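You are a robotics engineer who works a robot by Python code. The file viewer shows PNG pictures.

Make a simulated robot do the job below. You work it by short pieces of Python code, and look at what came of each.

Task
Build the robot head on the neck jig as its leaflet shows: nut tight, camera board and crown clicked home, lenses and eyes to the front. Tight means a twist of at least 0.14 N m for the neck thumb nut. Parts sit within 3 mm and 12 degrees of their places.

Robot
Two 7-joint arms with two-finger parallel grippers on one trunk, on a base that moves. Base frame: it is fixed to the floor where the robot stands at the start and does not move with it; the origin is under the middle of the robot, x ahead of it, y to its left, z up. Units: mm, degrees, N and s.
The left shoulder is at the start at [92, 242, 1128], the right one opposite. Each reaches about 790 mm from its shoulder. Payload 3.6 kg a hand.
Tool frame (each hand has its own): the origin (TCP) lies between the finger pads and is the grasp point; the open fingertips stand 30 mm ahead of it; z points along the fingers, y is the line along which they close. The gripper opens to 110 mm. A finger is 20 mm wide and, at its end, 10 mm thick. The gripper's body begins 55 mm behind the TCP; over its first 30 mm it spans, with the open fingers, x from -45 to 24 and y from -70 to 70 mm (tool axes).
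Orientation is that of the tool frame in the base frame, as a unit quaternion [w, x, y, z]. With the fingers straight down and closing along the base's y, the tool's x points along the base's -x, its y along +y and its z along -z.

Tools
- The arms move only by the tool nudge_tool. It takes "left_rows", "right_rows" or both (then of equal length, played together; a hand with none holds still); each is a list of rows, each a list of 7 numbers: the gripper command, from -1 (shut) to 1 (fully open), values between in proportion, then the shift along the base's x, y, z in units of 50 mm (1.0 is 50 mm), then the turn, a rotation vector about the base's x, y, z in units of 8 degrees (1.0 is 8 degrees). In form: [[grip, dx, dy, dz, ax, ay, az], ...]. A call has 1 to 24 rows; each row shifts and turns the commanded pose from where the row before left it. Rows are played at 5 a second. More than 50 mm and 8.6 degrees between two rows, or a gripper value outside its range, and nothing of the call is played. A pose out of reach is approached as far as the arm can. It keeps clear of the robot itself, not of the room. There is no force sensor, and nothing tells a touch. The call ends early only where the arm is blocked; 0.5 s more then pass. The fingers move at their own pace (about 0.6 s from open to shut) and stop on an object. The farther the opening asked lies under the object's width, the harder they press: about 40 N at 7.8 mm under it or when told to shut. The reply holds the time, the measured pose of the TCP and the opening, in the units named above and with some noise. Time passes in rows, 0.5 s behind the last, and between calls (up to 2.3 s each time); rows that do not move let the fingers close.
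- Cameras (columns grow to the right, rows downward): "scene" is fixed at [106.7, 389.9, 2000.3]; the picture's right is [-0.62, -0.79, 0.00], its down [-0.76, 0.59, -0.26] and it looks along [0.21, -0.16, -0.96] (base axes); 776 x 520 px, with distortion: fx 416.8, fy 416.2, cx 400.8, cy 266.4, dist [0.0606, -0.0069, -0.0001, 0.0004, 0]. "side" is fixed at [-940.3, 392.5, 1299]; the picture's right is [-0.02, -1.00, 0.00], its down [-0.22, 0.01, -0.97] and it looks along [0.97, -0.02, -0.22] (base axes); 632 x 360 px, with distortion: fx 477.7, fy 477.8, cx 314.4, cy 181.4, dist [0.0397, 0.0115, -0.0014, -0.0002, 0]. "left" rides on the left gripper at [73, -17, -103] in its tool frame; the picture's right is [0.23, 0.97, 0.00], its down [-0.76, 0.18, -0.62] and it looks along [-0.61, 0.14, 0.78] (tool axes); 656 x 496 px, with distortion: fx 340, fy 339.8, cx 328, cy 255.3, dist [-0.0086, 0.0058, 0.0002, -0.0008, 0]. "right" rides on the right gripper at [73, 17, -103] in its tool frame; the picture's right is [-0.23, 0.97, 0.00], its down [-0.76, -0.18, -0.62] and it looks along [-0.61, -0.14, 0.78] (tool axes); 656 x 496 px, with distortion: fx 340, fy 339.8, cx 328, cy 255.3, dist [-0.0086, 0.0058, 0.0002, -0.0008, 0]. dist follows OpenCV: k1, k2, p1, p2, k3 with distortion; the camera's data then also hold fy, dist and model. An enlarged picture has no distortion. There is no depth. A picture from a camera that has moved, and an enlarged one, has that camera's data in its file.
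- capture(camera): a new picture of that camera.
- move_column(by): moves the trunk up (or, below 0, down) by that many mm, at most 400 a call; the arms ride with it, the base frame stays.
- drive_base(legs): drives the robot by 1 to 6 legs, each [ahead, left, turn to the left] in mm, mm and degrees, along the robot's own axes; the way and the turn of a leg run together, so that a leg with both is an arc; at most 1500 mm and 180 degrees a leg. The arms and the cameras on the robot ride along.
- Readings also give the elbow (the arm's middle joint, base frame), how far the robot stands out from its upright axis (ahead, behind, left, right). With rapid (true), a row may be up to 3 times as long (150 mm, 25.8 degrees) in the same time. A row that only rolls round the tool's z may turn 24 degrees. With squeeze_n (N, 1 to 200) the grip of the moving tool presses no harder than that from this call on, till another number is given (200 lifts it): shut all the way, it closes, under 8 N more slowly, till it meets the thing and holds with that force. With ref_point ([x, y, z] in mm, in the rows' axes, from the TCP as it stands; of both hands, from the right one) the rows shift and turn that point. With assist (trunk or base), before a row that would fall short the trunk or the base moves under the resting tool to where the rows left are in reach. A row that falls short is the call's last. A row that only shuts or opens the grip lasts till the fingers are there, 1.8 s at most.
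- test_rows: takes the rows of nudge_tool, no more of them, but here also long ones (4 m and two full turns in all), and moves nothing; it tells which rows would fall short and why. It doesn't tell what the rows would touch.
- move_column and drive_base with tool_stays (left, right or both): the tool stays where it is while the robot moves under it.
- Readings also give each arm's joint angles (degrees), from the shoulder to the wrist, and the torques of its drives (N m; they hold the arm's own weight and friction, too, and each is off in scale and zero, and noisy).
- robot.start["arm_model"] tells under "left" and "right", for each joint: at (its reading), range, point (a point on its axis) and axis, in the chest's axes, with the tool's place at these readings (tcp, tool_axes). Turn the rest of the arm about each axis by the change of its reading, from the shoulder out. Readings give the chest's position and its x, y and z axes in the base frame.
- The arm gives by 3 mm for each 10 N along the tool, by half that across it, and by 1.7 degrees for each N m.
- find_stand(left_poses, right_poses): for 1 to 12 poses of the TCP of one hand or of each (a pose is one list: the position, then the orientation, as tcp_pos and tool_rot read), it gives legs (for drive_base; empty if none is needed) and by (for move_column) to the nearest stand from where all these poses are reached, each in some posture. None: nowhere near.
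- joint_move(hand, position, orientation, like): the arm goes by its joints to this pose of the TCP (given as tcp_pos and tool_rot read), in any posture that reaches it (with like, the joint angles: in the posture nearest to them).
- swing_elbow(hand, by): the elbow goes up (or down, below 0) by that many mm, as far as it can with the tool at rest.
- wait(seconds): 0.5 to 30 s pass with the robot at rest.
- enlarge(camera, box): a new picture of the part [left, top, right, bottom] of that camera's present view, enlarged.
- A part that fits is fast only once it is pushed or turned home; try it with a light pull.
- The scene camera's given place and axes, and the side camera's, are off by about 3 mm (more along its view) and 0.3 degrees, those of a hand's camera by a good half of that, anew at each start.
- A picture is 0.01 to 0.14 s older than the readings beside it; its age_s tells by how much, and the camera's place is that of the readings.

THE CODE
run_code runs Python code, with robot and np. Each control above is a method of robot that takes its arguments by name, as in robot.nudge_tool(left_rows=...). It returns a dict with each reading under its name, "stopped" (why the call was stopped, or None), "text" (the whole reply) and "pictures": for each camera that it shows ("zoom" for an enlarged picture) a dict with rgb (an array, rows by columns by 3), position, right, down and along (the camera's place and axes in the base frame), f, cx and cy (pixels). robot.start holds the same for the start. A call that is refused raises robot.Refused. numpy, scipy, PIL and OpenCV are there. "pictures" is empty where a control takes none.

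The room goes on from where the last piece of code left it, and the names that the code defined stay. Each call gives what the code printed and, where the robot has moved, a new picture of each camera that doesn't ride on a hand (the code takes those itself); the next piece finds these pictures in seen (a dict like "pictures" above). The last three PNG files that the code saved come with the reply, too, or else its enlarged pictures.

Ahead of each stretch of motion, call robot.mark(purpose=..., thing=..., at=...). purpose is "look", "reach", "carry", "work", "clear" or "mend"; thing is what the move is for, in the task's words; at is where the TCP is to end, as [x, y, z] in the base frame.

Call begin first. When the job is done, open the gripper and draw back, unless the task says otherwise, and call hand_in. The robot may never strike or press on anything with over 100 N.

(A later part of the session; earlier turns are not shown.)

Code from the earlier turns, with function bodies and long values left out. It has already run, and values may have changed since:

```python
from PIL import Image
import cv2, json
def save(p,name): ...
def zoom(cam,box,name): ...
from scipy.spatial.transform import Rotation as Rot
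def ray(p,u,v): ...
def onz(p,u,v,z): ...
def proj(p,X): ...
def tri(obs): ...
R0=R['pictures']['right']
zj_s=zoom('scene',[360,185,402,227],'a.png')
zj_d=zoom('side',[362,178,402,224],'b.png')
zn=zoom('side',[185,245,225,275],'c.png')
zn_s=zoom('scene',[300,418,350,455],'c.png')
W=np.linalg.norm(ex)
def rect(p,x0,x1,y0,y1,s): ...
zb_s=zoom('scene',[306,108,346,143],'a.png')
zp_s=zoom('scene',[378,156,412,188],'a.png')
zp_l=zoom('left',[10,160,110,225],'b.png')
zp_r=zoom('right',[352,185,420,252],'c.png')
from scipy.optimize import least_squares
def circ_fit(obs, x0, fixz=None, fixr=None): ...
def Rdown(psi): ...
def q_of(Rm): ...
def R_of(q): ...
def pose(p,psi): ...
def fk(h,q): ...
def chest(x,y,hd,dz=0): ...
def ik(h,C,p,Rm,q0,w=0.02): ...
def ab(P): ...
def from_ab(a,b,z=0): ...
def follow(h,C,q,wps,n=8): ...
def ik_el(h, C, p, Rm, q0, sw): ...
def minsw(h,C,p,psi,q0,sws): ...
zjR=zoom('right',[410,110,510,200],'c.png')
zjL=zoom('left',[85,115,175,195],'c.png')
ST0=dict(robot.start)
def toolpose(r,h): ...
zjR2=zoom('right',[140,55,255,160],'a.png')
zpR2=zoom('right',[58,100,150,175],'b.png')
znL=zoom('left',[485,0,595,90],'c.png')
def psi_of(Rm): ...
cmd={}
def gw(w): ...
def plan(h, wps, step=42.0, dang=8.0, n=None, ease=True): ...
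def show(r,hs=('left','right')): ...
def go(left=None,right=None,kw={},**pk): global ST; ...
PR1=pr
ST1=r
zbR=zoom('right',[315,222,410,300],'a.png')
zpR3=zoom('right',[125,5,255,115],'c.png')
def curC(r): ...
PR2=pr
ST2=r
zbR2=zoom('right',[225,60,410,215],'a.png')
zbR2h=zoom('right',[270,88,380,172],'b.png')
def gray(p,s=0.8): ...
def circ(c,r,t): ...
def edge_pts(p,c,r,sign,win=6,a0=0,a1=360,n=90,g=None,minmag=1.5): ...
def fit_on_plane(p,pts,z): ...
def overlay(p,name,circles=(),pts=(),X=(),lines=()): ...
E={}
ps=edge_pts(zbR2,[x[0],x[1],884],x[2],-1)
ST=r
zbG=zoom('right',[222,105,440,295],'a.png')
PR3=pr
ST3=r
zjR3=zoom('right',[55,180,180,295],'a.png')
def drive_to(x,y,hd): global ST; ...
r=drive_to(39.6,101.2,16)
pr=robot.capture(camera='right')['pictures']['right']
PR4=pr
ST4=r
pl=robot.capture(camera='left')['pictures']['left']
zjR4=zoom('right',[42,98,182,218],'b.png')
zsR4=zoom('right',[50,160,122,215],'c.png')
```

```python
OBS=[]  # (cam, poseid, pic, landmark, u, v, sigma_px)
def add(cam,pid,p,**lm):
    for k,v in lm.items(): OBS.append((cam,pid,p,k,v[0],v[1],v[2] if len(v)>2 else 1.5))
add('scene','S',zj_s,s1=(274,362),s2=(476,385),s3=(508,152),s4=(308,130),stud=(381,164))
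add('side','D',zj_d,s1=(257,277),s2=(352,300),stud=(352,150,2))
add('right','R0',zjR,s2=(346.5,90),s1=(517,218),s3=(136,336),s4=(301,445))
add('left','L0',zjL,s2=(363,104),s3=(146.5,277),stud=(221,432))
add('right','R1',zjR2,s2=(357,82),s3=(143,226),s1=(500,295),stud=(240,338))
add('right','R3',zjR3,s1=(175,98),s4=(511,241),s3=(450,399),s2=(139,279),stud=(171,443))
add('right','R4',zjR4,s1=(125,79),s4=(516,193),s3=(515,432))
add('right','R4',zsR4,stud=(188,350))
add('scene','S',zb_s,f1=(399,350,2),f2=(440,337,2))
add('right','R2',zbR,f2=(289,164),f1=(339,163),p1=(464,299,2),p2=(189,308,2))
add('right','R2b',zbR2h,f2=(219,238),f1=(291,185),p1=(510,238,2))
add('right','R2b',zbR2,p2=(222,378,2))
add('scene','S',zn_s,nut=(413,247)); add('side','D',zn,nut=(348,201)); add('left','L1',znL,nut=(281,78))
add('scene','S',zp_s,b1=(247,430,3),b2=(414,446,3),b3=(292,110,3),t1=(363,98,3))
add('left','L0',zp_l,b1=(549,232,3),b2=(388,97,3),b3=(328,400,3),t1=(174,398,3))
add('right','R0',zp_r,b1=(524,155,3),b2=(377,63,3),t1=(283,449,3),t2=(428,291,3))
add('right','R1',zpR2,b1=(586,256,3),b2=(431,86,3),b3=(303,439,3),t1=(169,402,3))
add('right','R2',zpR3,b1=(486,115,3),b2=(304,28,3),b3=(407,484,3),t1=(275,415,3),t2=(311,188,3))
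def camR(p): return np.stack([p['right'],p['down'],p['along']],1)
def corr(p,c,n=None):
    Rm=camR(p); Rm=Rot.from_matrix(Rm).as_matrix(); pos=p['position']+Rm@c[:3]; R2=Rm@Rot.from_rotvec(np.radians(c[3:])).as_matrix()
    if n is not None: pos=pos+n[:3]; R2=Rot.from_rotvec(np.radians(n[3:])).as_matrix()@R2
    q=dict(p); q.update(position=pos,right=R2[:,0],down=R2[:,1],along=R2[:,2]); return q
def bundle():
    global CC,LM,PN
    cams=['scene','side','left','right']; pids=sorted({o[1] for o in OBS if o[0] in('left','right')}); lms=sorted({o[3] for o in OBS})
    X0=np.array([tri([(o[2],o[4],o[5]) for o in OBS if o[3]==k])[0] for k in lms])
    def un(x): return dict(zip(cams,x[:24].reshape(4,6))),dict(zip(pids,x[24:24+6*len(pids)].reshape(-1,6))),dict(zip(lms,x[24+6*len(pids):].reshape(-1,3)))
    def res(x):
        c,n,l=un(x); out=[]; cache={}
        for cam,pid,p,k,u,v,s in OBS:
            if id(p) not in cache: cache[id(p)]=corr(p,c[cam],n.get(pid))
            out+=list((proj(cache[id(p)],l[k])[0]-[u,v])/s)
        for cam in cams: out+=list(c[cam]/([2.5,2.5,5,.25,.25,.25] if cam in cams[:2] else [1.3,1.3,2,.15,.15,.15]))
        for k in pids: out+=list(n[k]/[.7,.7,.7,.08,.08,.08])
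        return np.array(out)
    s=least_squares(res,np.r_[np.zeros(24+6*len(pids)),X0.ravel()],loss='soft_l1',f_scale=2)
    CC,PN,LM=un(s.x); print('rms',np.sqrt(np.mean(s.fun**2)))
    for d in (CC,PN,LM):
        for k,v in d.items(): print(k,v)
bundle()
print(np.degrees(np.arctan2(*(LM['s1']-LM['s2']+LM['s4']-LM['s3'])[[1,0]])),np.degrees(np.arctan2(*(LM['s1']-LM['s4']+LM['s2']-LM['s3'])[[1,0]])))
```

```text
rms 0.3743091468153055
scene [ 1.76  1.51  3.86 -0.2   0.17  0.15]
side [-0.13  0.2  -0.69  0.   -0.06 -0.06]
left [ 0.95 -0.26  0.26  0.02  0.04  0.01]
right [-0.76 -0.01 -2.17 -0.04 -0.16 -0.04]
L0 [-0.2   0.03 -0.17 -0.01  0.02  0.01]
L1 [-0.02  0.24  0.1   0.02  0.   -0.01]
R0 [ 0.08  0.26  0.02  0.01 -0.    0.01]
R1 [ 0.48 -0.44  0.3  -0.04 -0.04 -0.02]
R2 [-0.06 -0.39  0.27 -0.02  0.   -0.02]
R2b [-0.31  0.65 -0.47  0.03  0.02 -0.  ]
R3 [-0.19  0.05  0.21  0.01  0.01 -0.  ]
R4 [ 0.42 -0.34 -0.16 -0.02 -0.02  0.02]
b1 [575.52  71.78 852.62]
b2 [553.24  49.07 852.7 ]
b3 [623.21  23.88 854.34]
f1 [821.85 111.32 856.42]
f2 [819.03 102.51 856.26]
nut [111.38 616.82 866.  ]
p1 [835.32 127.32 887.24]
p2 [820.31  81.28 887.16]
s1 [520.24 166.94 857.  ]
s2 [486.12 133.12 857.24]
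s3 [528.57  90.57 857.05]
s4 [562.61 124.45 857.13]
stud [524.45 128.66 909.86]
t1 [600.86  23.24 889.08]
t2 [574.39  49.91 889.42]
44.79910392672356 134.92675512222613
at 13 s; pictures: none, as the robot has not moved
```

```python
def cr(p,pid=None,cam='right'): return corr(p,CC[cam],PN.get(pid))
# jig heights
q=cr(zsR4,'R4'); SX=LM['stud'].copy()
disc=[(75,165),(110,95),(210,72),(330,105),(440,180),(508,300),(497,390),(380,436),(95,255)]
for z in [894,895,896,897]: print('disc',z,fit_on_plane(q,disc,z))
for z in [898,899,900]: print('boss top',z,fit_on_plane(q,[(190,228),(181,262),(318,258),(349,315),(335,347),(300,354)],z))
for z in [895.5]: print('boss base',onz(q,220,195,z),onz(q,357,232,z),onz(q,388,290,z))
# bowl shape
q=cr(zbR2,'R2b'); qh=cr(zbR2h,'R2b')
hole=[(219,238),(291,185),(339,243),(281,305),(237,288),(323,202)]
print('hole',fit_on_plane(qh,hole,856.3))
for z in [887,888,889,890]: print('lip',z,fit_on_plane(q,E['2'],z),fit_on_plane(cr(zbR,'R2'),E['1'],z)[0])
for z in [883,884,885]: print('sh',z,fit_on_plane(q,ps,z))
qg=cr(zbG); x,_=fit_on_plane(qg,[(108,290),(545,290),(325,100),(330,466)],889); pg=edge_pts(qg,[x[0],x[1],889],x[2],+1,win=4,a0=60,a1=240)
for z in [888,889,890]: print('lipG',z,fit_on_plane(qg,pg,z))
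holeG=[(289,205),(331,179),(358,207),(325,241),(296,228),(349,189)]
print('holeG',fit_on_plane(qg,holeG,856.3),'floor',fit_on_plane(qg,[(219,205),(428,205),(325,298),(325,109)],856.3), qg['position'])
a=onz(qg,166,391,887);b=onz(qg,505,197,887);print('slots',a,b,np.degrees(np.arctan2(*(b-a)[[1,0]])))
for pp,rr in [(R0,ST0),(PR1,ST1),(PR2,ST2),(PR3,ST3),(PR4,ST4)]:
    p,Rm=toolpose(rr,'right'); q=cr(pp); print(Rm.T@(q['position']-p), Rot.from_matrix(Rm.T@camR(q)).as_rotvec()*57.3)
overlay(qg,'a.png',pts=np.r_[pg,holeG])
```

```text
disc 894 (array([521.4 , 128.3 ,  14.18]), np.float64(0.09535016274879027))
disc 895 (array([522.35, 128.39,  14.11]), np.float64(0.09498673477551556))
disc 896 (array([523.3 , 128.48,  14.04]), np.float64(0.09462290654552064))
disc 897 (array([524.25, 128.57,  13.97]), np.float64(0.09425868686565764))
boss top 898 (array([521.49, 128.35,   5.35]), np.float64(0.10709544160450957))
boss top 899 (array([522.46, 128.45,   5.32]), np.float64(0.10653842748991327))
boss top 900 (array([523.43, 128.54,   5.29]), np.float64(0.10598159379193905))
boss base [522.44 134.35 895.5 ] [528.49 128.07 895.5 ] [526.63 123.97 895.5 ]
hole (array([824.45, 105.66,   6.29]), np.float64(0.043470395872343914))
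lip 887 (array([824.82, 104.93,  32.7 ]), np.float64(0.02341588315912091)) [826.31 105.04  32.65]
lip 888 (array([824.62, 105.26,  32.53]), np.float64(0.02328983974137344)) [825.46 105.23  32.54]
lip 889 (array([824.42, 105.59,  32.35]), np.float64(0.02316377298362937)) [824.62 105.42  32.42]
lip 890 (array([824.23, 105.93,  32.17]), np.float64(0.023037682930031167)) [823.78 105.61  32.31]
sh 883 (array([824.79, 104.98,  38.75]), np.float64(0.042244617137441764))
sh 884 (array([824.6 , 105.31,  38.54]), np.float64(0.04200536326526816))
sh 885 (array([824.41, 105.63,  38.34]), np.float64(0.04176614882674912))
lipG 888 (array([822.97, 104.91,  32.27]), np.float64(0.0176294367757599))
lipG 889 (array([822.59, 105.42,  31.99]), np.float64(0.01747661806735934))
lipG 890 (array([822.2 , 105.94,  31.71]), np.float64(0.017323798789533384))
holeG (array([822.71, 105.35,   6.19]), np.float64(0.05195575845218503)) floor (array([822.68, 105.38,  18.64]), np.float64(0.1138226683660406)) [ 778.89  164.63 1003.3 ]
slots [812.43  75.95 887.  ] [832.72 134.74 887.  ] 70.95799484461708
[  75.4    16.05 -106.37] [-27.38 -34.6   98.79]
[  74.17   18.19 -105.16] [-27.34 -34.77  98.78]
[  73.91   15.6  -107.24] [-27.41 -34.76  98.81]
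[  73.99   17.81 -104.56] [-27.32 -34.74  98.72]
[  74.19   15.73 -105.79] [-27.33 -34.67  98.89]
at 13 s; pictures: a.png
```

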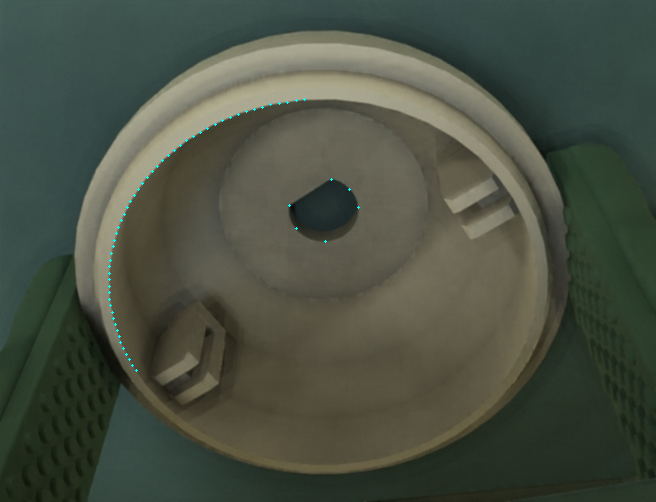

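```python
robot.mark(purpose='carry',thing='jaw bowl onto the neck jig',at=[523,127,944])
r=go(right=[((540,122,980),30,-1),((522.9,127.2,968),24,-1)])
pr=robot.capture(camera='right')['pictures']['right'];save(pr,'a.png'); PR5=pr; ST5=r
z5=zoom('right',[222,60,440,295],'b.png')
```

```text
t 15.4 stopped None
right tcp [521.9 128.1 968.4] cmd [522.9 127.2 968. ] psi 24.0/24.0 z [ -0.02   0.11 -57.3 ] w 74.6 
   q [108.3, 31.6, -92.5, 108.0, -118.9, 108.0, 33.8] tq [15.16, -0.26, 6.19, -1.13, -0.21, 0.19, -0.02] elbow ab [ 181.1  -227.17 1161.1 ]
at 15 s; pictures: scene, side, a.png, b.png
```

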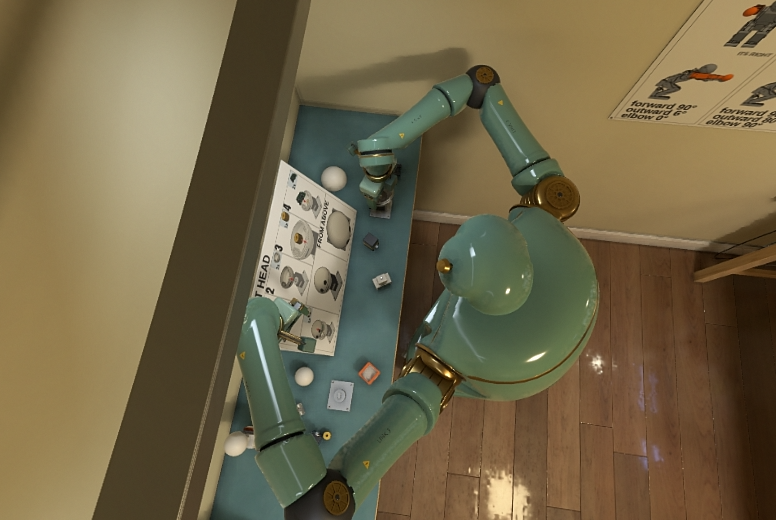

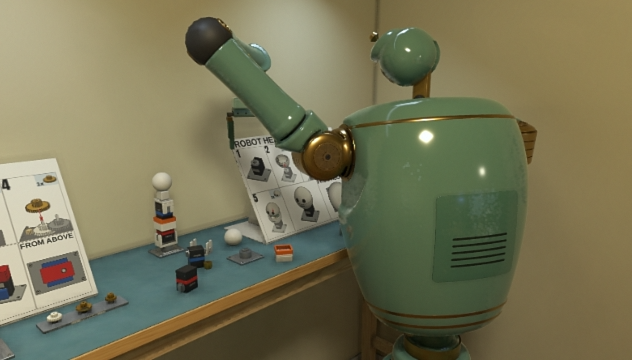

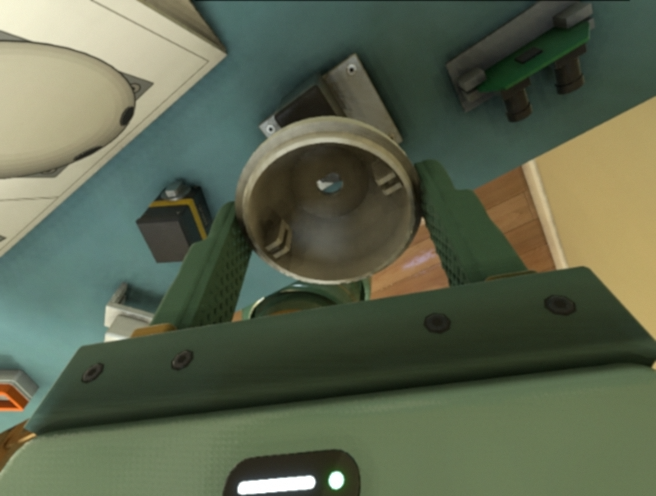

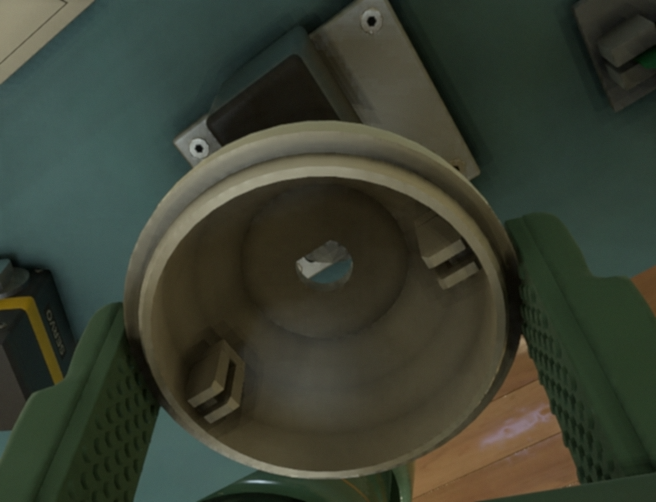

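```python
z5a=zoom('right',[250,45,410,165],'a.png')
z5h=zoom('right',[295,155,365,208],'b.png')
z5p=zoom('right',[435,0,605,128],'c.png')
```

```text
at 15 s; pictures: a.png, b.png, c.png
```

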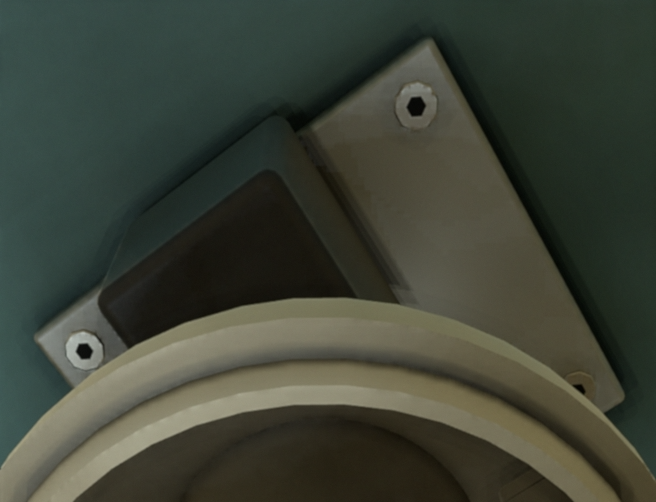

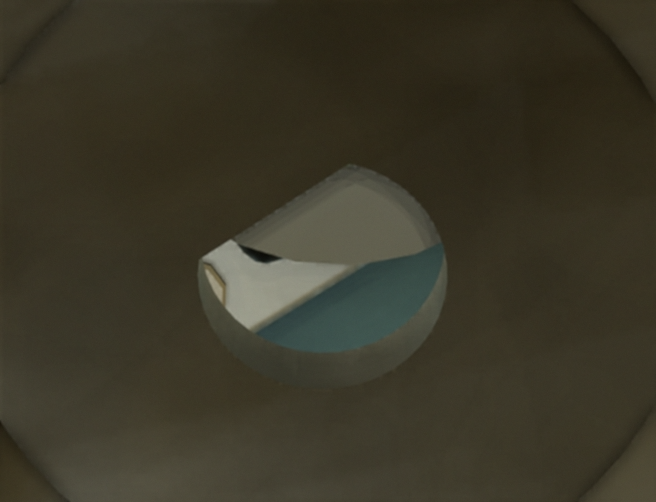

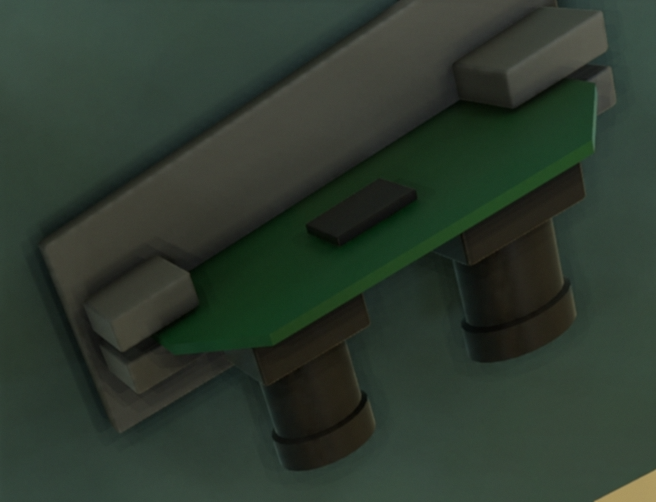

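```python
add('right','R5',z5a,s1=(84,351),s4=(416,106),s3=(579,390,2.5))
add('right','R5',z5p,b1=(43,245,3),b2=(119,431,3),t2=(271,343,3),t1=(592,153,3))
bundle()
q=cr(z5h,'R5'); cz=q['position'][2]
h5=[(198,264),(351,164),(447,270),(325,387),(232,354),(415,200),(420,345)]
hc,_=fit_on_plane(q,h5,cz-148.4); print('cam',q['position'],'hole',hc,'stud',LM['stud'],'shift',LM['stud'][:2]-hc[:2],'bottom z',cz-152.7)
a=onz(q,198,264,cz-148.4);b=onz(q,351,164,cz-148.4);print(np.degrees(np.arctan2(*(b-a)[[1,0]])))
print([np.linalg.norm(onz(q,*u,897.1)[:2]-LM['stud'][:2]) for u in [(236,240),(285,259),(365,264),(442,243)]])
```

```text
rms 0.39085063353664334
scene [ 1.78  1.57  3.44 -0.22  0.18  0.12]
side [-0.2   0.21 -1.13  0.   -0.07 -0.06]
left [ 1.45 -0.37 -0.27  0.01  0.03  0.02]
right [-0.46 -0.42 -2.82 -0.05 -0.16 -0.09]
L0 [-0.28  0.11 -0.15 -0.01  0.01  0.01]
L1 [-0.04  0.25  0.11  0.02  0.01 -0.  ]
R0 [ 0.21  0.25 -0.05  0.01 -0.01  0.01]
R1 [ 0.51 -0.18  0.31 -0.02 -0.04 -0.03]
R2 [-0.18 -0.38  0.29 -0.02  0.01 -0.03]
R2b [-0.32  0.54 -0.46  0.02  0.02 -0.  ]
R3 [-0.37  0.1   0.3   0.01  0.03 -0.  ]
R4 [ 0.13 -0.43 -0.02 -0.02  0.    0.02]
R5 [ 0.58 -0.22 -0.24 -0.01 -0.02  0.02]
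b1 [574.92  72.1  853.06]
b2 [552.54  49.48 853.33]
b3 [622.53  24.35 854.95]
f1 [821.7  111.65 855.95]
f2 [818.88 102.81 855.81]
nut [110.68 617.   866.14]
p1 [835.24 127.72 886.78]
p2 [820.18  81.53 886.8 ]
s1 [519.78 167.27 857.01]
s2 [485.65 133.37 857.32]
s3 [528.22  90.75 857.02]
s4 [562.25 124.76 857.04]
stud [524.03 128.91 909.93]
t1 [600.14  23.67 889.73]
t2 [573.67  50.34 889.82]
cam [ 596.74  143.52 1074.11] hole [523.4  129.9    6.35] stud [524.03 128.91 909.93] shift [ 0.63 -0.99] bottom z 921.410402558258
-43.88560238662396
[np.float64(13.916516075474595), np.float64(14.035620952906973), np.float64(14.000208663199782), np.float64(13.918509378197946)]
at 15 s; pictures: none, as the robot has not moved
```

```python
p=cmd['right']['p']
r=go(right=[(p+[.63,-.99,-8],23.7,-1),(p+[.63,-.99,-18.5],23.7,-1)],step=10)
z6=zoom('right',[295,150,365,208],'a.png'); z6a=zoom('right',[240,45,420,180],'b.png')
```

```text
t 16.3 stopped None
right tcp [524.  126.  950.2] cmd [523.53 126.21 949.5 ] psi 23.4/23.7 z [ -0.05   0.22 -57.3 ] w 74.6 
   q [106.3, 32.1, -93.3, 108.2, -120.2, 106.4, 34.9] tq [15.17, -0.03, 6.61, -0.03, -0.29, 0.13, 0.01] elbow ab [ 181.34 -230.14 1147.9 ]
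at 16 s; pictures: scene, side, a.png, b.png
```

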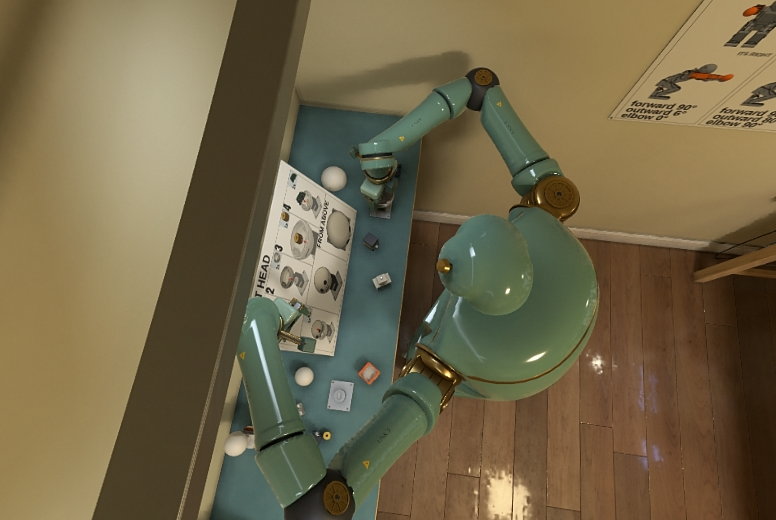

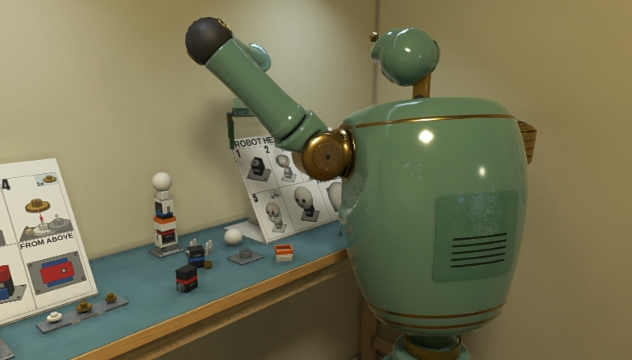

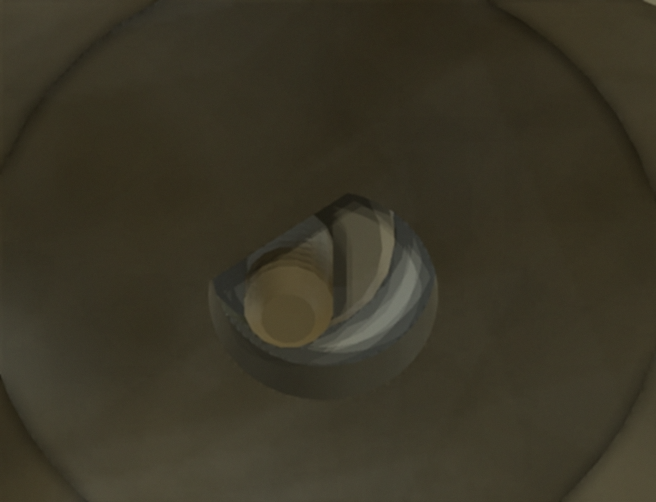

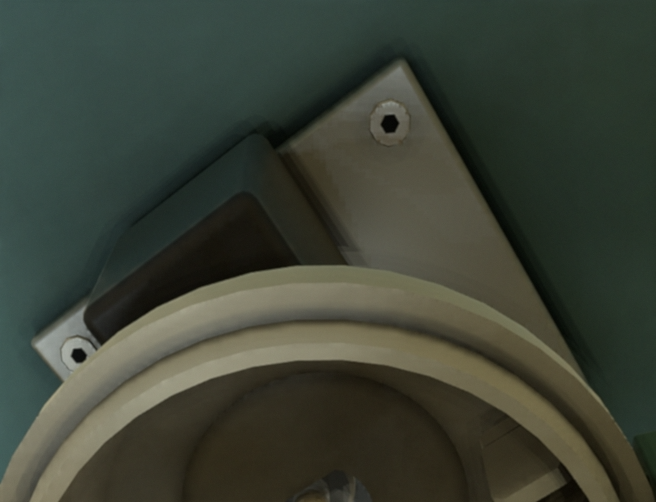

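```python
add('right','R6',z6a,s1=(78,355),s4=(390,123)); add('right','R6',z6,stud=(288,319))
import io,contextlib
with contextlib.redirect_stdout(io.StringIO()): bundle()
q=cr(z6,'R6'); cz=q['position'][2]
h6=[(210,282),(349,193),(438,290),(328,400),(243,372),(412,230),(412,365)]
hc,_=fit_on_plane(q,h6,cz-148.4); print('cam',q['position'],z6['position'],PN['R6'],'hole',hc,'stud',LM['stud'],onz(q,288,319,LM['stud'][2]),'shift',LM['stud'][:2]-hc[:2],'bottom z',cz-152.7)
a=onz(q,210,282,cz-148.4);b=onz(q,349,193,cz-148.4);print(np.degrees(np.arctan2(*(b-a)[[1,0]])))
overlay(q,'a.png',circles=[([*LM['stud'][:2],901],5.3),([*LM['stud'][:2],897.1],6),([*hc[:2],cz-152.7],6.3)])
```

```text
cam [ 598.78  140.07 1056.27] [ 597.1  139.4 1054.5] [-0.2  -0.09 -0.11 -0.01  0.    0.  ] hole [524.67 127.02   6.4 ] stud [524.12 128.9  909.92] [524.13 128.9  909.92] shift [-0.55  1.88] bottom z 903.5737217251476
-44.92531318839853
at 16 s; pictures: a.png
```

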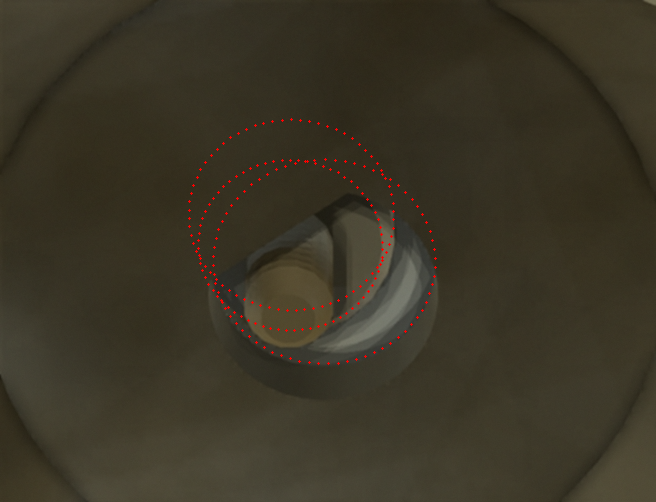

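```python
p=cmd['right']['p']
r=go(right=[(p+[-.45,1.6,-1.5],23.7,-1)])
z7=zoom('right',[295,150,365,208],'a.png'); z7a=zoom('right',[240,45,420,180],'b.png')
```

```text
t 16.8 stopped None
right tcp [523.7 127.1 947.7] cmd [523.08 127.81 948.  ] psi 23.5/23.7 z [ -0.02   0.11 -57.3 ] w 74.6 
   q [106.1, 31.8, -93.4, 108.3, -120.4, 106.2, 35.2] tq [15.36, -0.68, 6.57, -0.11, -0.29, 0.12, 0.03] elbow ab [ 181.89 -225.98 1148.9 ]
at 17 s; pictures: scene, side, a.png, b.png
```

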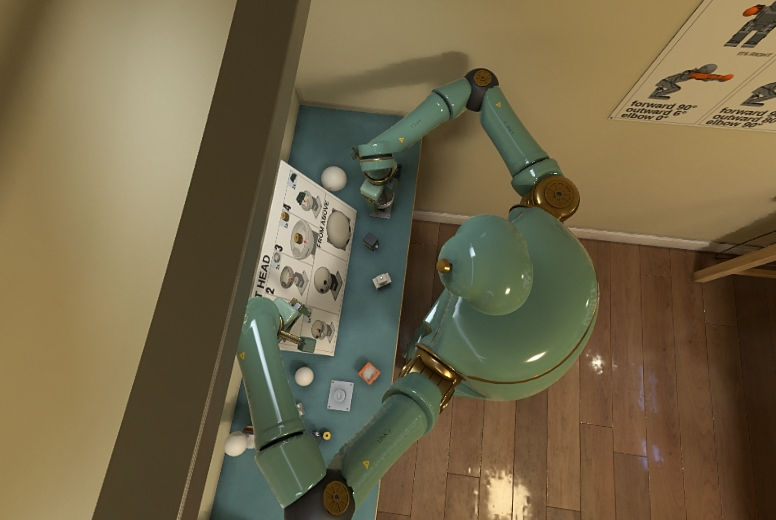

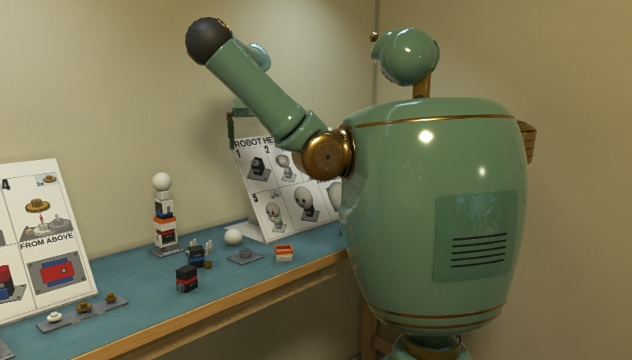

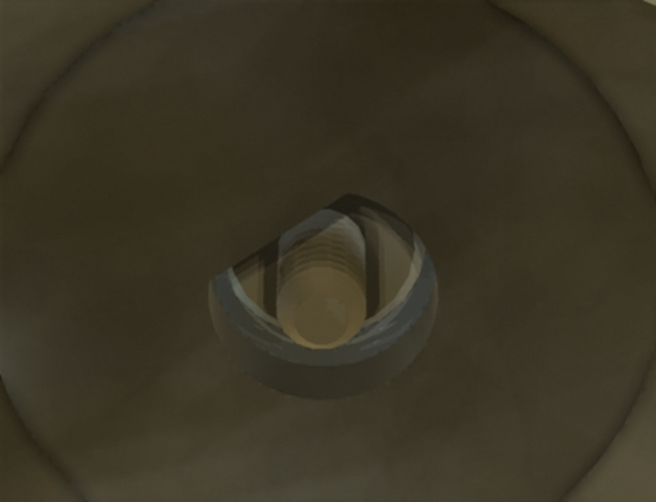

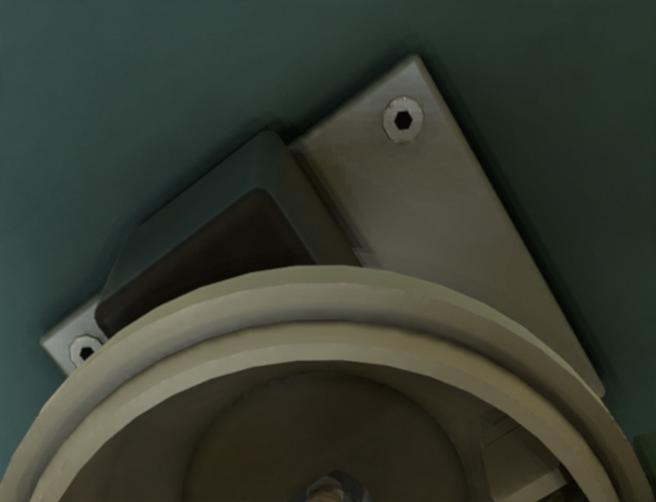

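```python
add('right','R7',z7a,s1=(86,353),s4=(403,119)); add('right','R7',z7,stud=(322,320))
with contextlib.redirect_stdout(io.StringIO()): bundle()
q=cr(z7,'R7'); cz=q['position'][2]
hc,_=fit_on_plane(q,h6,cz-148.4); print('cam',q['position'],z7['position'],PN['R7'],'hole',hc,'stud',LM['stud'],'shift',LM['stud'][:2]-hc[:2],'bottom z',cz-152.7)
overlay(q,'a.png',circles=[([*LM['stud'][:2],901],5.3),([*hc[:2],cz-152.7],6.3)])
```

```text
cam [ 597.15  142.34 1054.43] [ 595.2  141.7 1052.7] [ 0.02 -0.11 -0.17 -0.    0.    0.01] hole [523.41 128.72   6.39] stud [524.13 128.93 909.99] shift [0.71 0.21] bottom z 901.7325471676947
at 17 s; pictures: a.png
```

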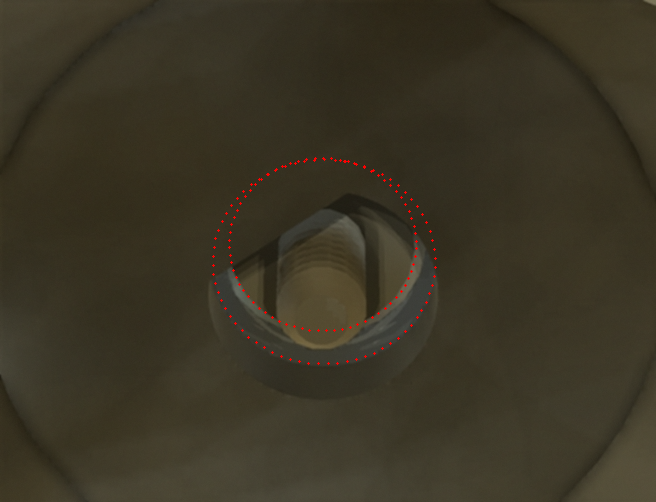

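```python
p=cmd['right']['p']
r=go(right=[(p+[.5,.25,-1.5],23.7,-1),(p+[.5,.25,-5.8],23.7,-1)],n=3,ease=False)
z8=zoom('right',[295,150,365,208],'a.png'); z8a=zoom('right',[240,45,420,180],'b.png'); z8b=zoom('right',[222,105,440,295],'c.png'); print(z8['position'])
```

```text
t 17.7 stopped None
right tcp [523.  128.2 944.4] cmd [523.58 128.06 942.2 ] psi 23.5/23.7 z [ -0.05   0.22 -57.3 ] w 74.6 
   q [105.5, 31.7, -93.6, 108.0, -120.7, 105.7, 35.3] tq [13.79, -0.67, 5.21, -0.27, -0.35, 0.02, 0.04] elbow ab [ 182.07 -228.74 1146.8 ]
[ 596.6  141.6 1049.1]
at 18 s; pictures: scene, side, a.png, b.png, c.png
```

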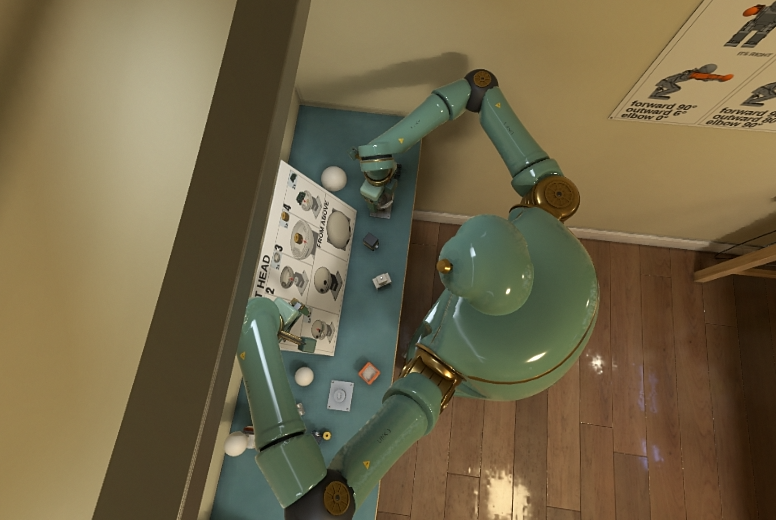

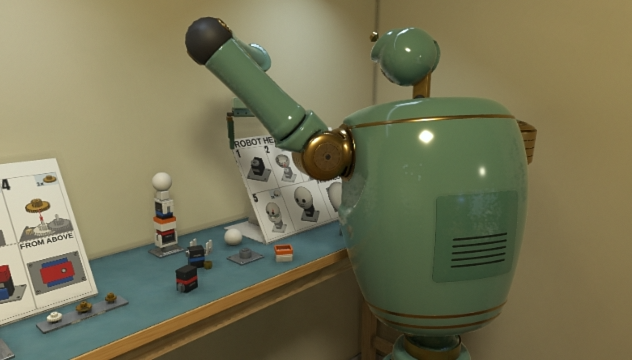

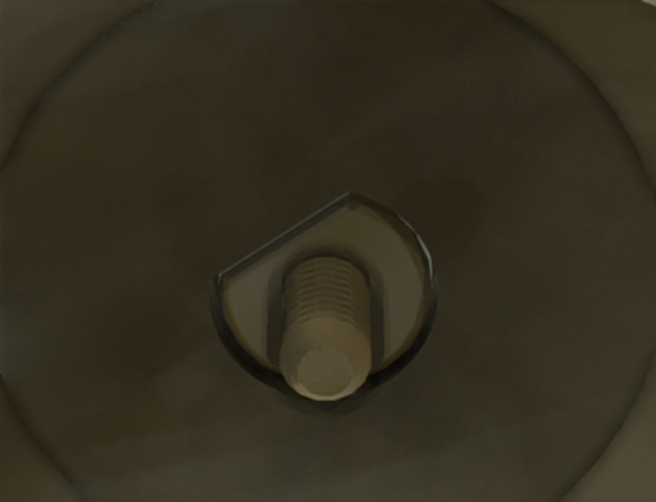

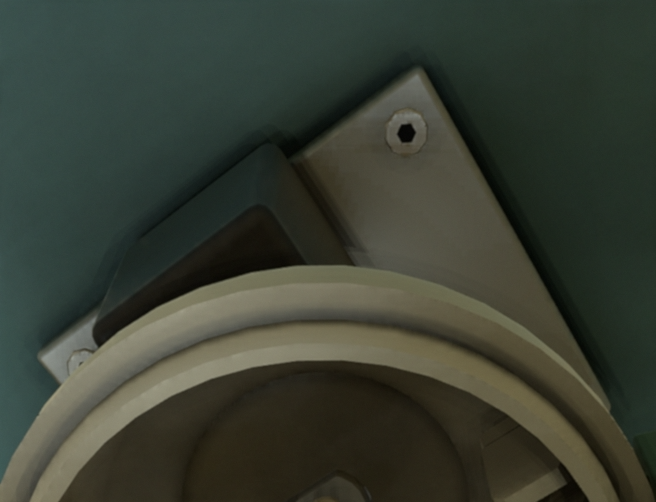

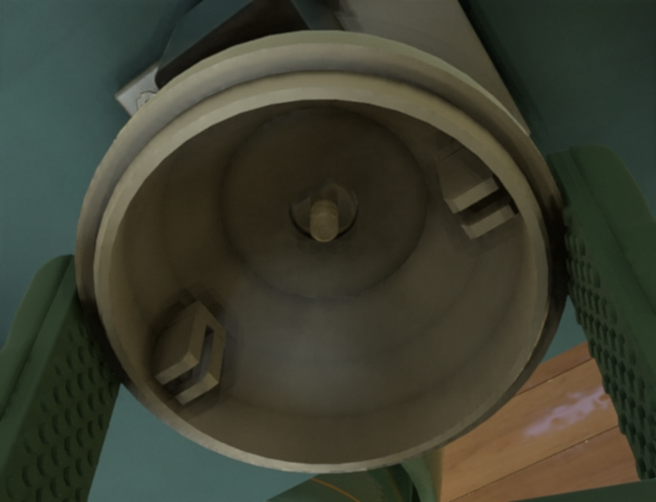

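```python
BO=(LM['t1']+LM['t2'])/2; e1=np.array([np.cos(np.radians(135)),np.sin(np.radians(135)),0]); e2=np.array([np.cos(np.radians(225)),np.sin(np.radians(225)),0])
def bf(X): d=np.array(X)-BO; return np.array([d@e1,d@e2,d[2]])
A0=cr(zp_r,'R0');A1=cr(zpR2,'R1');A2=cr(zpR3,'R2');A5=cr(z5p,'R5');AL=cr(zp_l,'L0','left')
def T(name,*o): X,e=tri(o); print(name,bf(X),e)
T('top back t2',(A2,316,192),(A5,269,335))
T('top front t2',(A2,307,186),(A5,272,346))
T('top back t1',(A2,281,419),(A5,591,143))
T('chamfer low left',(A2,354,123),(A5,172,346))
T('chamfer low right',(A2,299,444),(A5,597,84))
T('blockL front top outer',(A2,275,156),(A5,265,386),(A1,313,233))
T('blockL front top inner',(A2,263,245),(A5,369,322),(A1,251,273))
T('blockR front top inner',(A2,250,319),(A5,470,264),(A1,200,311))
T('blockR front top outer',(A2,241,401),(A5,583,195),(A1,141,350))
T('blockL front bottom outer',(A2,303,149),(A1,363,200))
T('post back top inner L',(A2,389,180),(A5,199,302))
T('post back top outer L',(A2,398,112),(A5,119,351))
T('post back top inner R',(A2,344,419),(A5,511,108))
T('chip',(A2,332,272),(A5,334,243))
T('lensL top tip',(A2,169,155),(A5,328,458),(A1,218,145))
T('lensR top tip',(A2,152,315),(A5,521,348),(A1,102,225))
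print(BO)
def onplane(p,u,v,o,n): a,d=ray(p,u,v); return a+d*((o-a)@n)/(d@n)
for nm,uv in [('bottom edge',(300,211)),('bottom edge',(420,135))]: print(nm,bf(onplane(A5,*uv,BO-0.8*e2,e2)))
for uv in [(377,215),(352,350)]: print(bf(onplane(A2,*uv,BO-0.8*e2,e2)))
for uv in [(315,270),(330,285),(315,302),(300,287)]: print('connector',bf(onplane(A0,*uv,BO+4*e2,e2)))
Image.fromarray(np.clip(zp_r['rgb'].astype(float)*1.8,0,255).astype(np.uint8)).save('a.png')
z3=zoom('scene',[283,178,320,215],'t.png'); Image.fromarray(rect(z3,W*.76,W*.97,50,140,9)).save('b.png')
```

```text
top back t2 [18.18 -0.37 -1.89] [0.1, 0.1]
top front t2 [18.46  0.97 -1.42] [0.1, 0.1]
top back t1 [-18.36  -1.37   1.02] [0.1, 0.1]
chamfer low left [ 26.73  -0.61 -15.49] [0.4, 0.4]
chamfer low right [-27.89  -0.44 -15.67] [0.1, 0.1]
blockL front top outer [19.5   7.56 -5.68] [0.1, 0.2, 0.1]
blockL front top inner [ 5.5   7.68 -6.34] [0.1, 0.3, 0.3]
blockR front top inner [-6.65  7.62 -5.88] [0.4, 0.2, 0.1]
blockR front top outer [-20.69   7.6   -6.48] [0.3, 0.4, 0.1]
blockL front bottom outer [ 18.75   7.9  -21.36] [0.3, 0.3]
post back top inner L [ 27.11 -13.57   8.99] [0.1, 0.1]
post back top outer L [ 36.21 -12.39   5.9 ] [0.3, 0.3]
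post back top inner R [-12.16 -11.2    2.07] [1.3, 1.3]
chip [  4.    -1.25 -14.84] [0.3, 0.3]
lensL top tip [ 12.84  24.46 -10.8 ] [1.7, 0.9, 1.2]
lensR top tip [-13.15  24.5  -10.81] [1.5, 1.0, 0.9]
[586.98  37.05 889.86]
bottom edge [  1.53  -0.8  -32.82]
bottom edge [-14.92  -0.8  -32.88]
[  9.38  -0.8  -39.07]
[-15.25  -0.8  -38.66]
connector [  0.02   4.   -27.19]
connector [  2.5    4.   -19.26]
connector [ -1.59   4.   -19.33]
connector [ -4.17   4.   -27.31]
at 18 s; pictures: a.png, t.png, b.png
```

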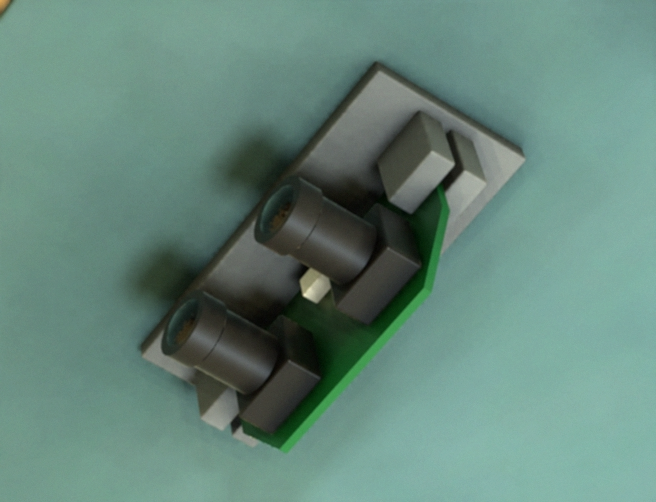

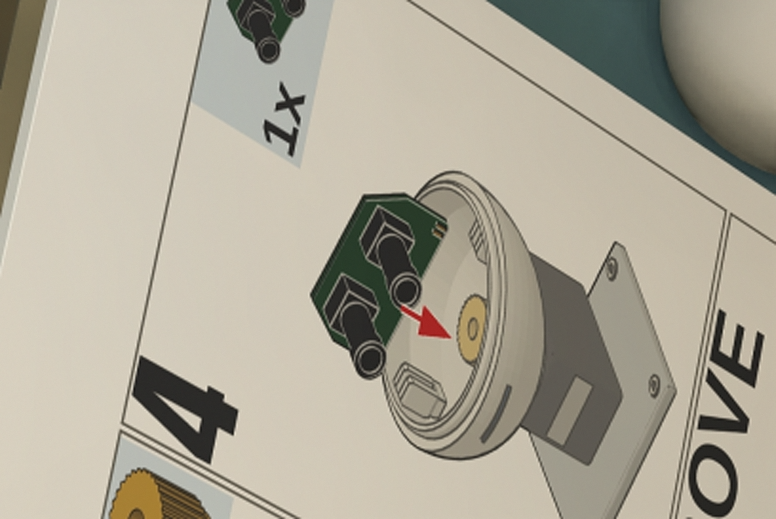

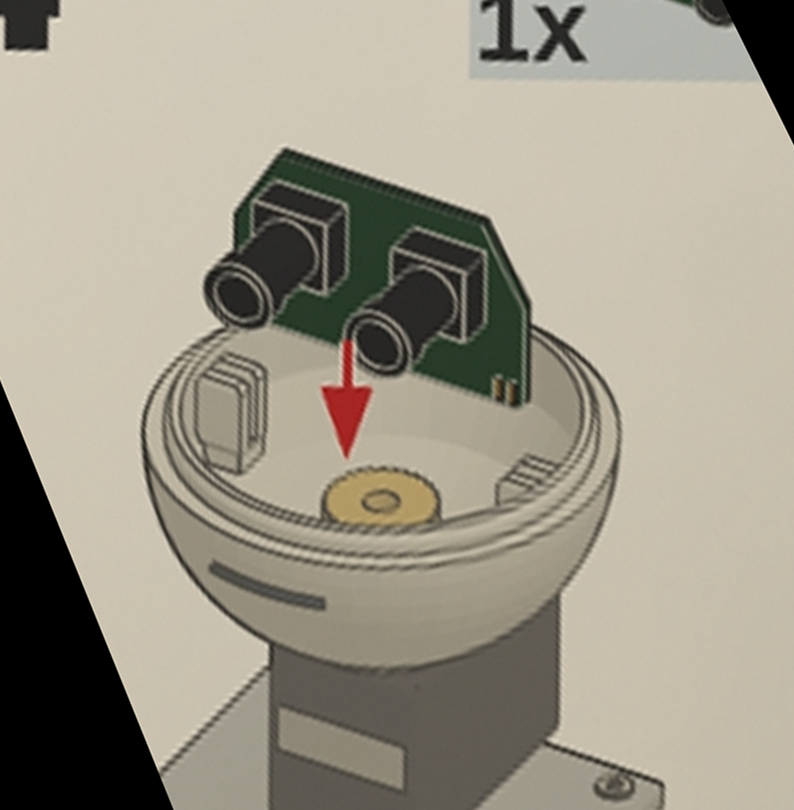

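```python
PK=from_ab(172,-25,1105)
robot.mark(purpose='clear',thing='jaw bowl on the neck jig',at=[float(x) for x in PK])
r=robot.nudge_tool(right_rows=[[gw(96),0,0,0,0,0,0]]); cmd['right']['g']=gw(96); show(r,['right'])
p=cmd['right']['p']
r=go(right=[(p+[0,0,45],23.7,gw(96)),(from_ab(60,-8,1040),-8,gw(96)),(PK,-45,gw(96))])
pr=robot.capture(camera='right')['pictures']['right'];save(pr,'a.png'); PR9=pr; ST9=r
zb9=zoom('scene',[356,180,402,226],'b.png')
```

```text
t 18.7 stopped None
right tcp [524.1 128.  942.6] cmd [523.58 128.06 942.2 ] psi 23.5/23.7 z [  0.25  -0.07 -57.3 ] w 96.0 
   q [105.6, 31.7, -93.9, 108.3, -121.1, 105.8, 35.7] tq [15.86, -0.97, 6.33, -0.32, -0.29, 0.18, -0.03] elbow ab [ 178.77 -227.21 1144.5 ]
t 21.3 stopped None
right tcp [ 639.8  -11.  1104.9] cmd [ 640.7    -9.96 1105.  ] psi 315.1/315.0 z [  0.15   0.06 -57.3 ] w 96.0 
   q [124.9, 44.5, -94.3, 85.3, -121.1, 129.5, 56.5] tq [15.73, -2.33, 5.68, -1.16, -0.31, 0.22, 0.02] elbow ab [ 205.19 -306.74 1223.2 ]
at 21 s; pictures: scene, side, a.png, b.png
```

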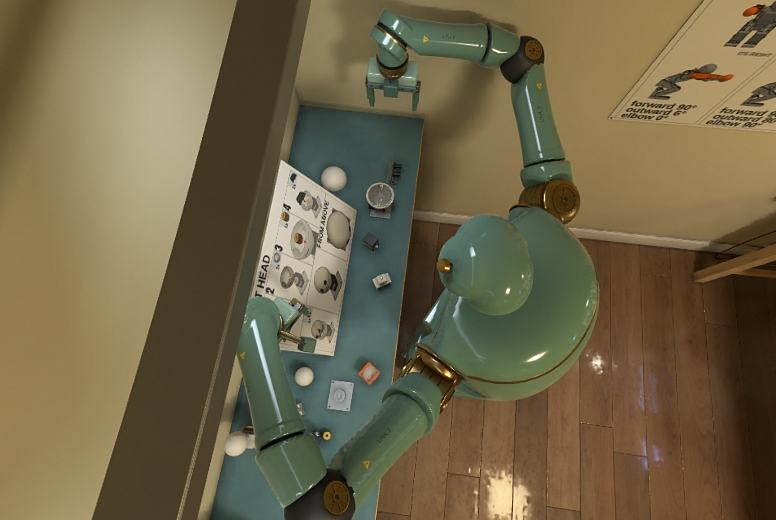

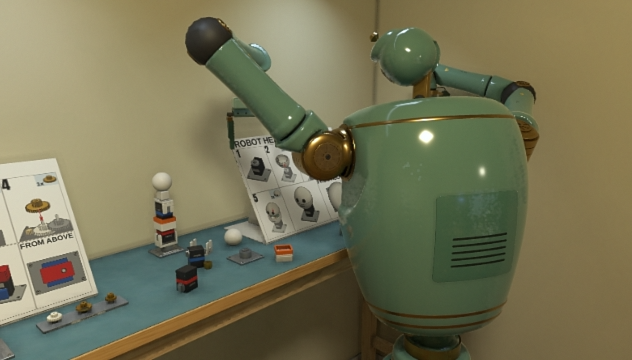

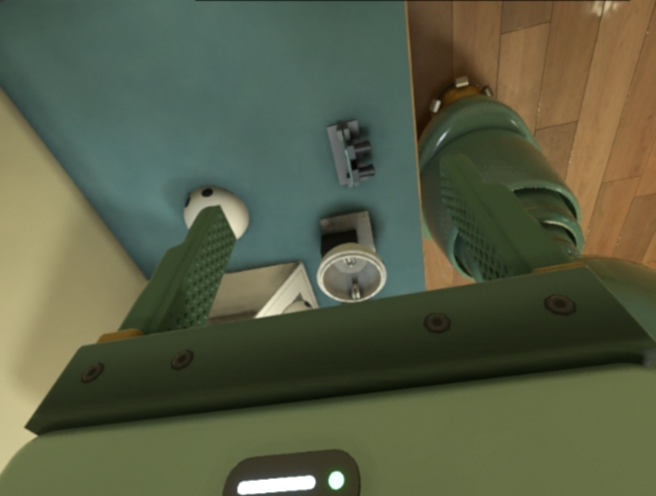

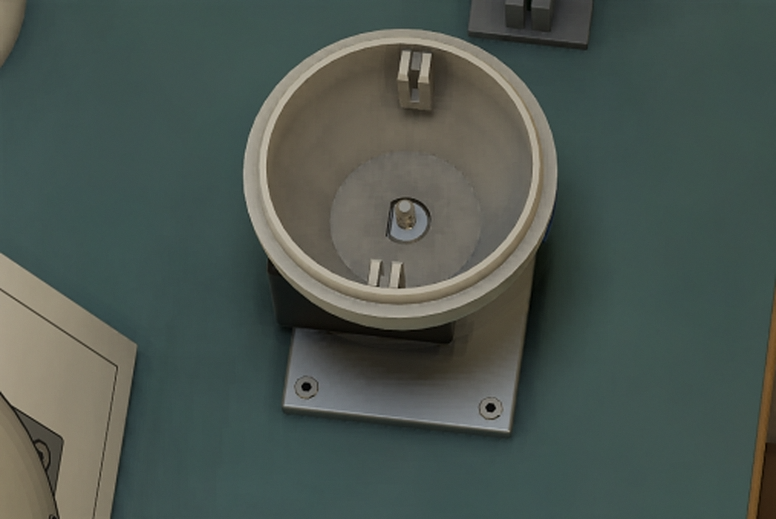

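```python
NL=cr(znL,'L1','left'); NS=corr(zn_s,CC['scene']); ND=corr(zn,CC['side'])
top=[tri([(NL,*a),(NS,*b)]) for a,b in [((372,172),(326,278)),((547,255),(232,462)),((417,445),(92,385)),((246,372),(190,198))]]
for t in top: print(t)
print('key',tri([(NL,273,226),(NS,308,214)]),tri([(NL,249,273),(NS,263,195)]),tri([(NL,244,217),(NS,311,198)]))
print('nut',fit_on_plane(NL,[(218,105),(347,40),(262,151),(302,3),(245,38),(322,108)],866.1))
zc9=zoom('right',[170,175,262,250],'a.png')
zb9r=zoom('right',[305,200,400,310],'b.png')
zp9=zoom('right',[310,112,395,195],'c.png')
```

```text
(array([115.96, 625.63, 896.71]), [0.1, 0.1])
(array([102.03, 655.5 , 896.19]), [0.2, 0.2])
(array([126.94, 667.41, 895.78]), [0.3, 0.3])
(array([141.22, 636.75, 897.02]), [0.4, 0.4])
key (array([126.87, 624.23, 889.24]), [0.8, 0.8]) (array([133.55, 627.28, 891.58]), [0.2, 0.2]) (array([128.34, 622.9 , 883.66]), [0.0, 0.0])
nut (array([110.73, 617.21,   9.52]), np.float64(0.08887997393953384))
at 21 s; pictures: a.png, b.png, c.png
```

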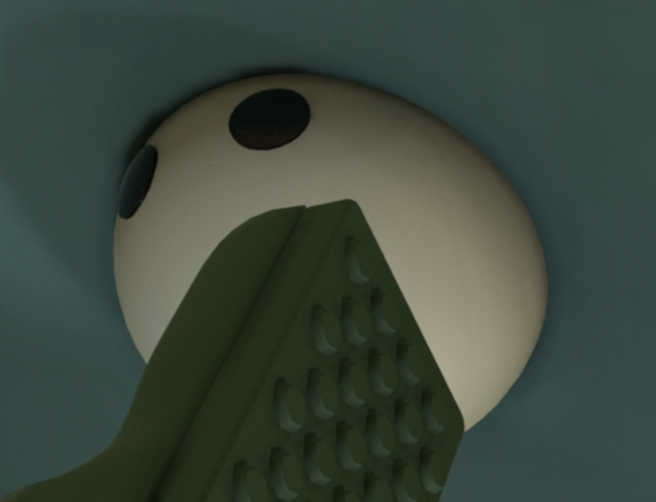

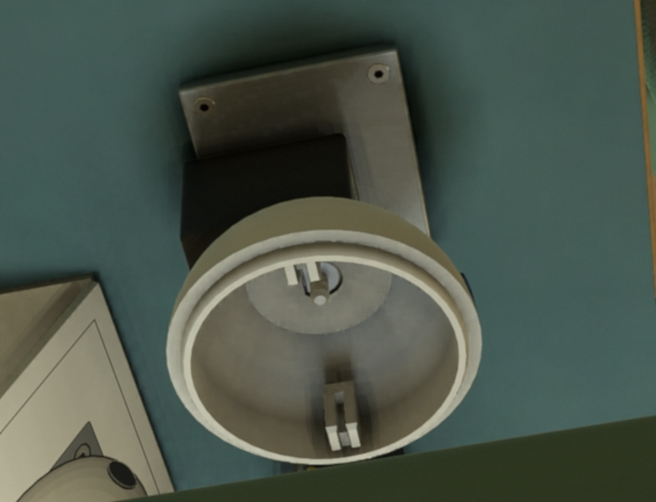

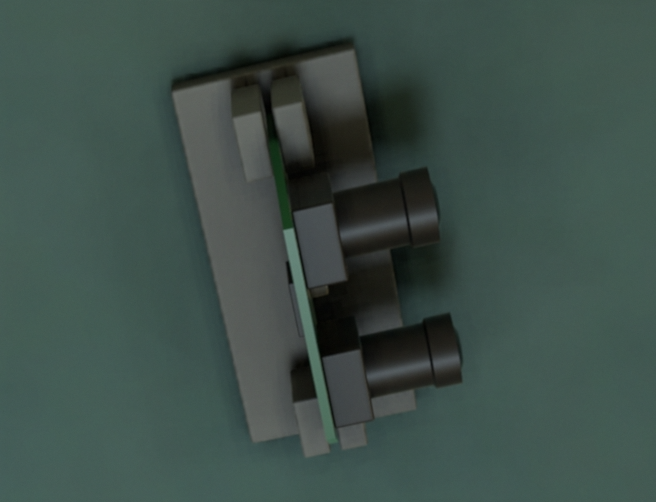

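```python
def hv(a): return np.array([np.cos(np.radians(a)),np.sin(np.radians(a))])
def servo_polys(c0,ang):
    s=hv(ang);l=hv(ang+90)
    f=lambda a0,a1,b0,b1:np.array([c0+a*s+b*l for a,b in [(a0,b0),(a1,b0),(a1,b1),(a0,b1)]],np.float32)
    return [f(0,28,0,34),f(4,24,-3,0),f(9.5,18.5,-8.5,0)]
def clear(nc,th,op,polys,dx=0):
    y=hv(th);x=hv(th+90); out=[]
    for sg in (1,-1):
        pts=[nc+sg*y*d+x*(w+dx) for d in np.linspace(op/2,op/2+14,15) for w in np.linspace(-10,10,11)]
        out.append(min(-cv2.pointPolygonTest(P,(float(p[0]),float(p[1])),True) for P in polys for p in pts))
    return np.array(out)
SP=servo_polys(np.array([115.7,625.1]),24.5); NC=np.array([110.7,617.1])
for th in range(125,166,5): print(th,clear(NC,th,30,SP),clear(NC,th,19,SP))
rows,e=plan('left',[((200,560,1040),218,gw(60)),((110,616,945),235,gw(30)),((110,616,888),235,gw(30))]); print(len(rows),robot.test_rows(left_rows=rows)['text'])
```

```text
125 [ 0.77 10.76] [-0.23  7.18]
130 [2.24 9.27] [0.77 6.09]
135 [3.75 7.76] [1.83 5.12]
140 [5.3  6.23] [2.93 4.26]
145 [6.86 4.7 ] [4.07 3.3 ]
150 [8.44 3.15] [5.24 2.24]
155 [10.    1.62] [6.43 1.1 ]
160 [11.56  0.09] [7.63 0.02]
165 [13.08 -0.83] [ 8.84 -0.95]
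10 every row is in reach
at 21 s; pictures: scene, side
```

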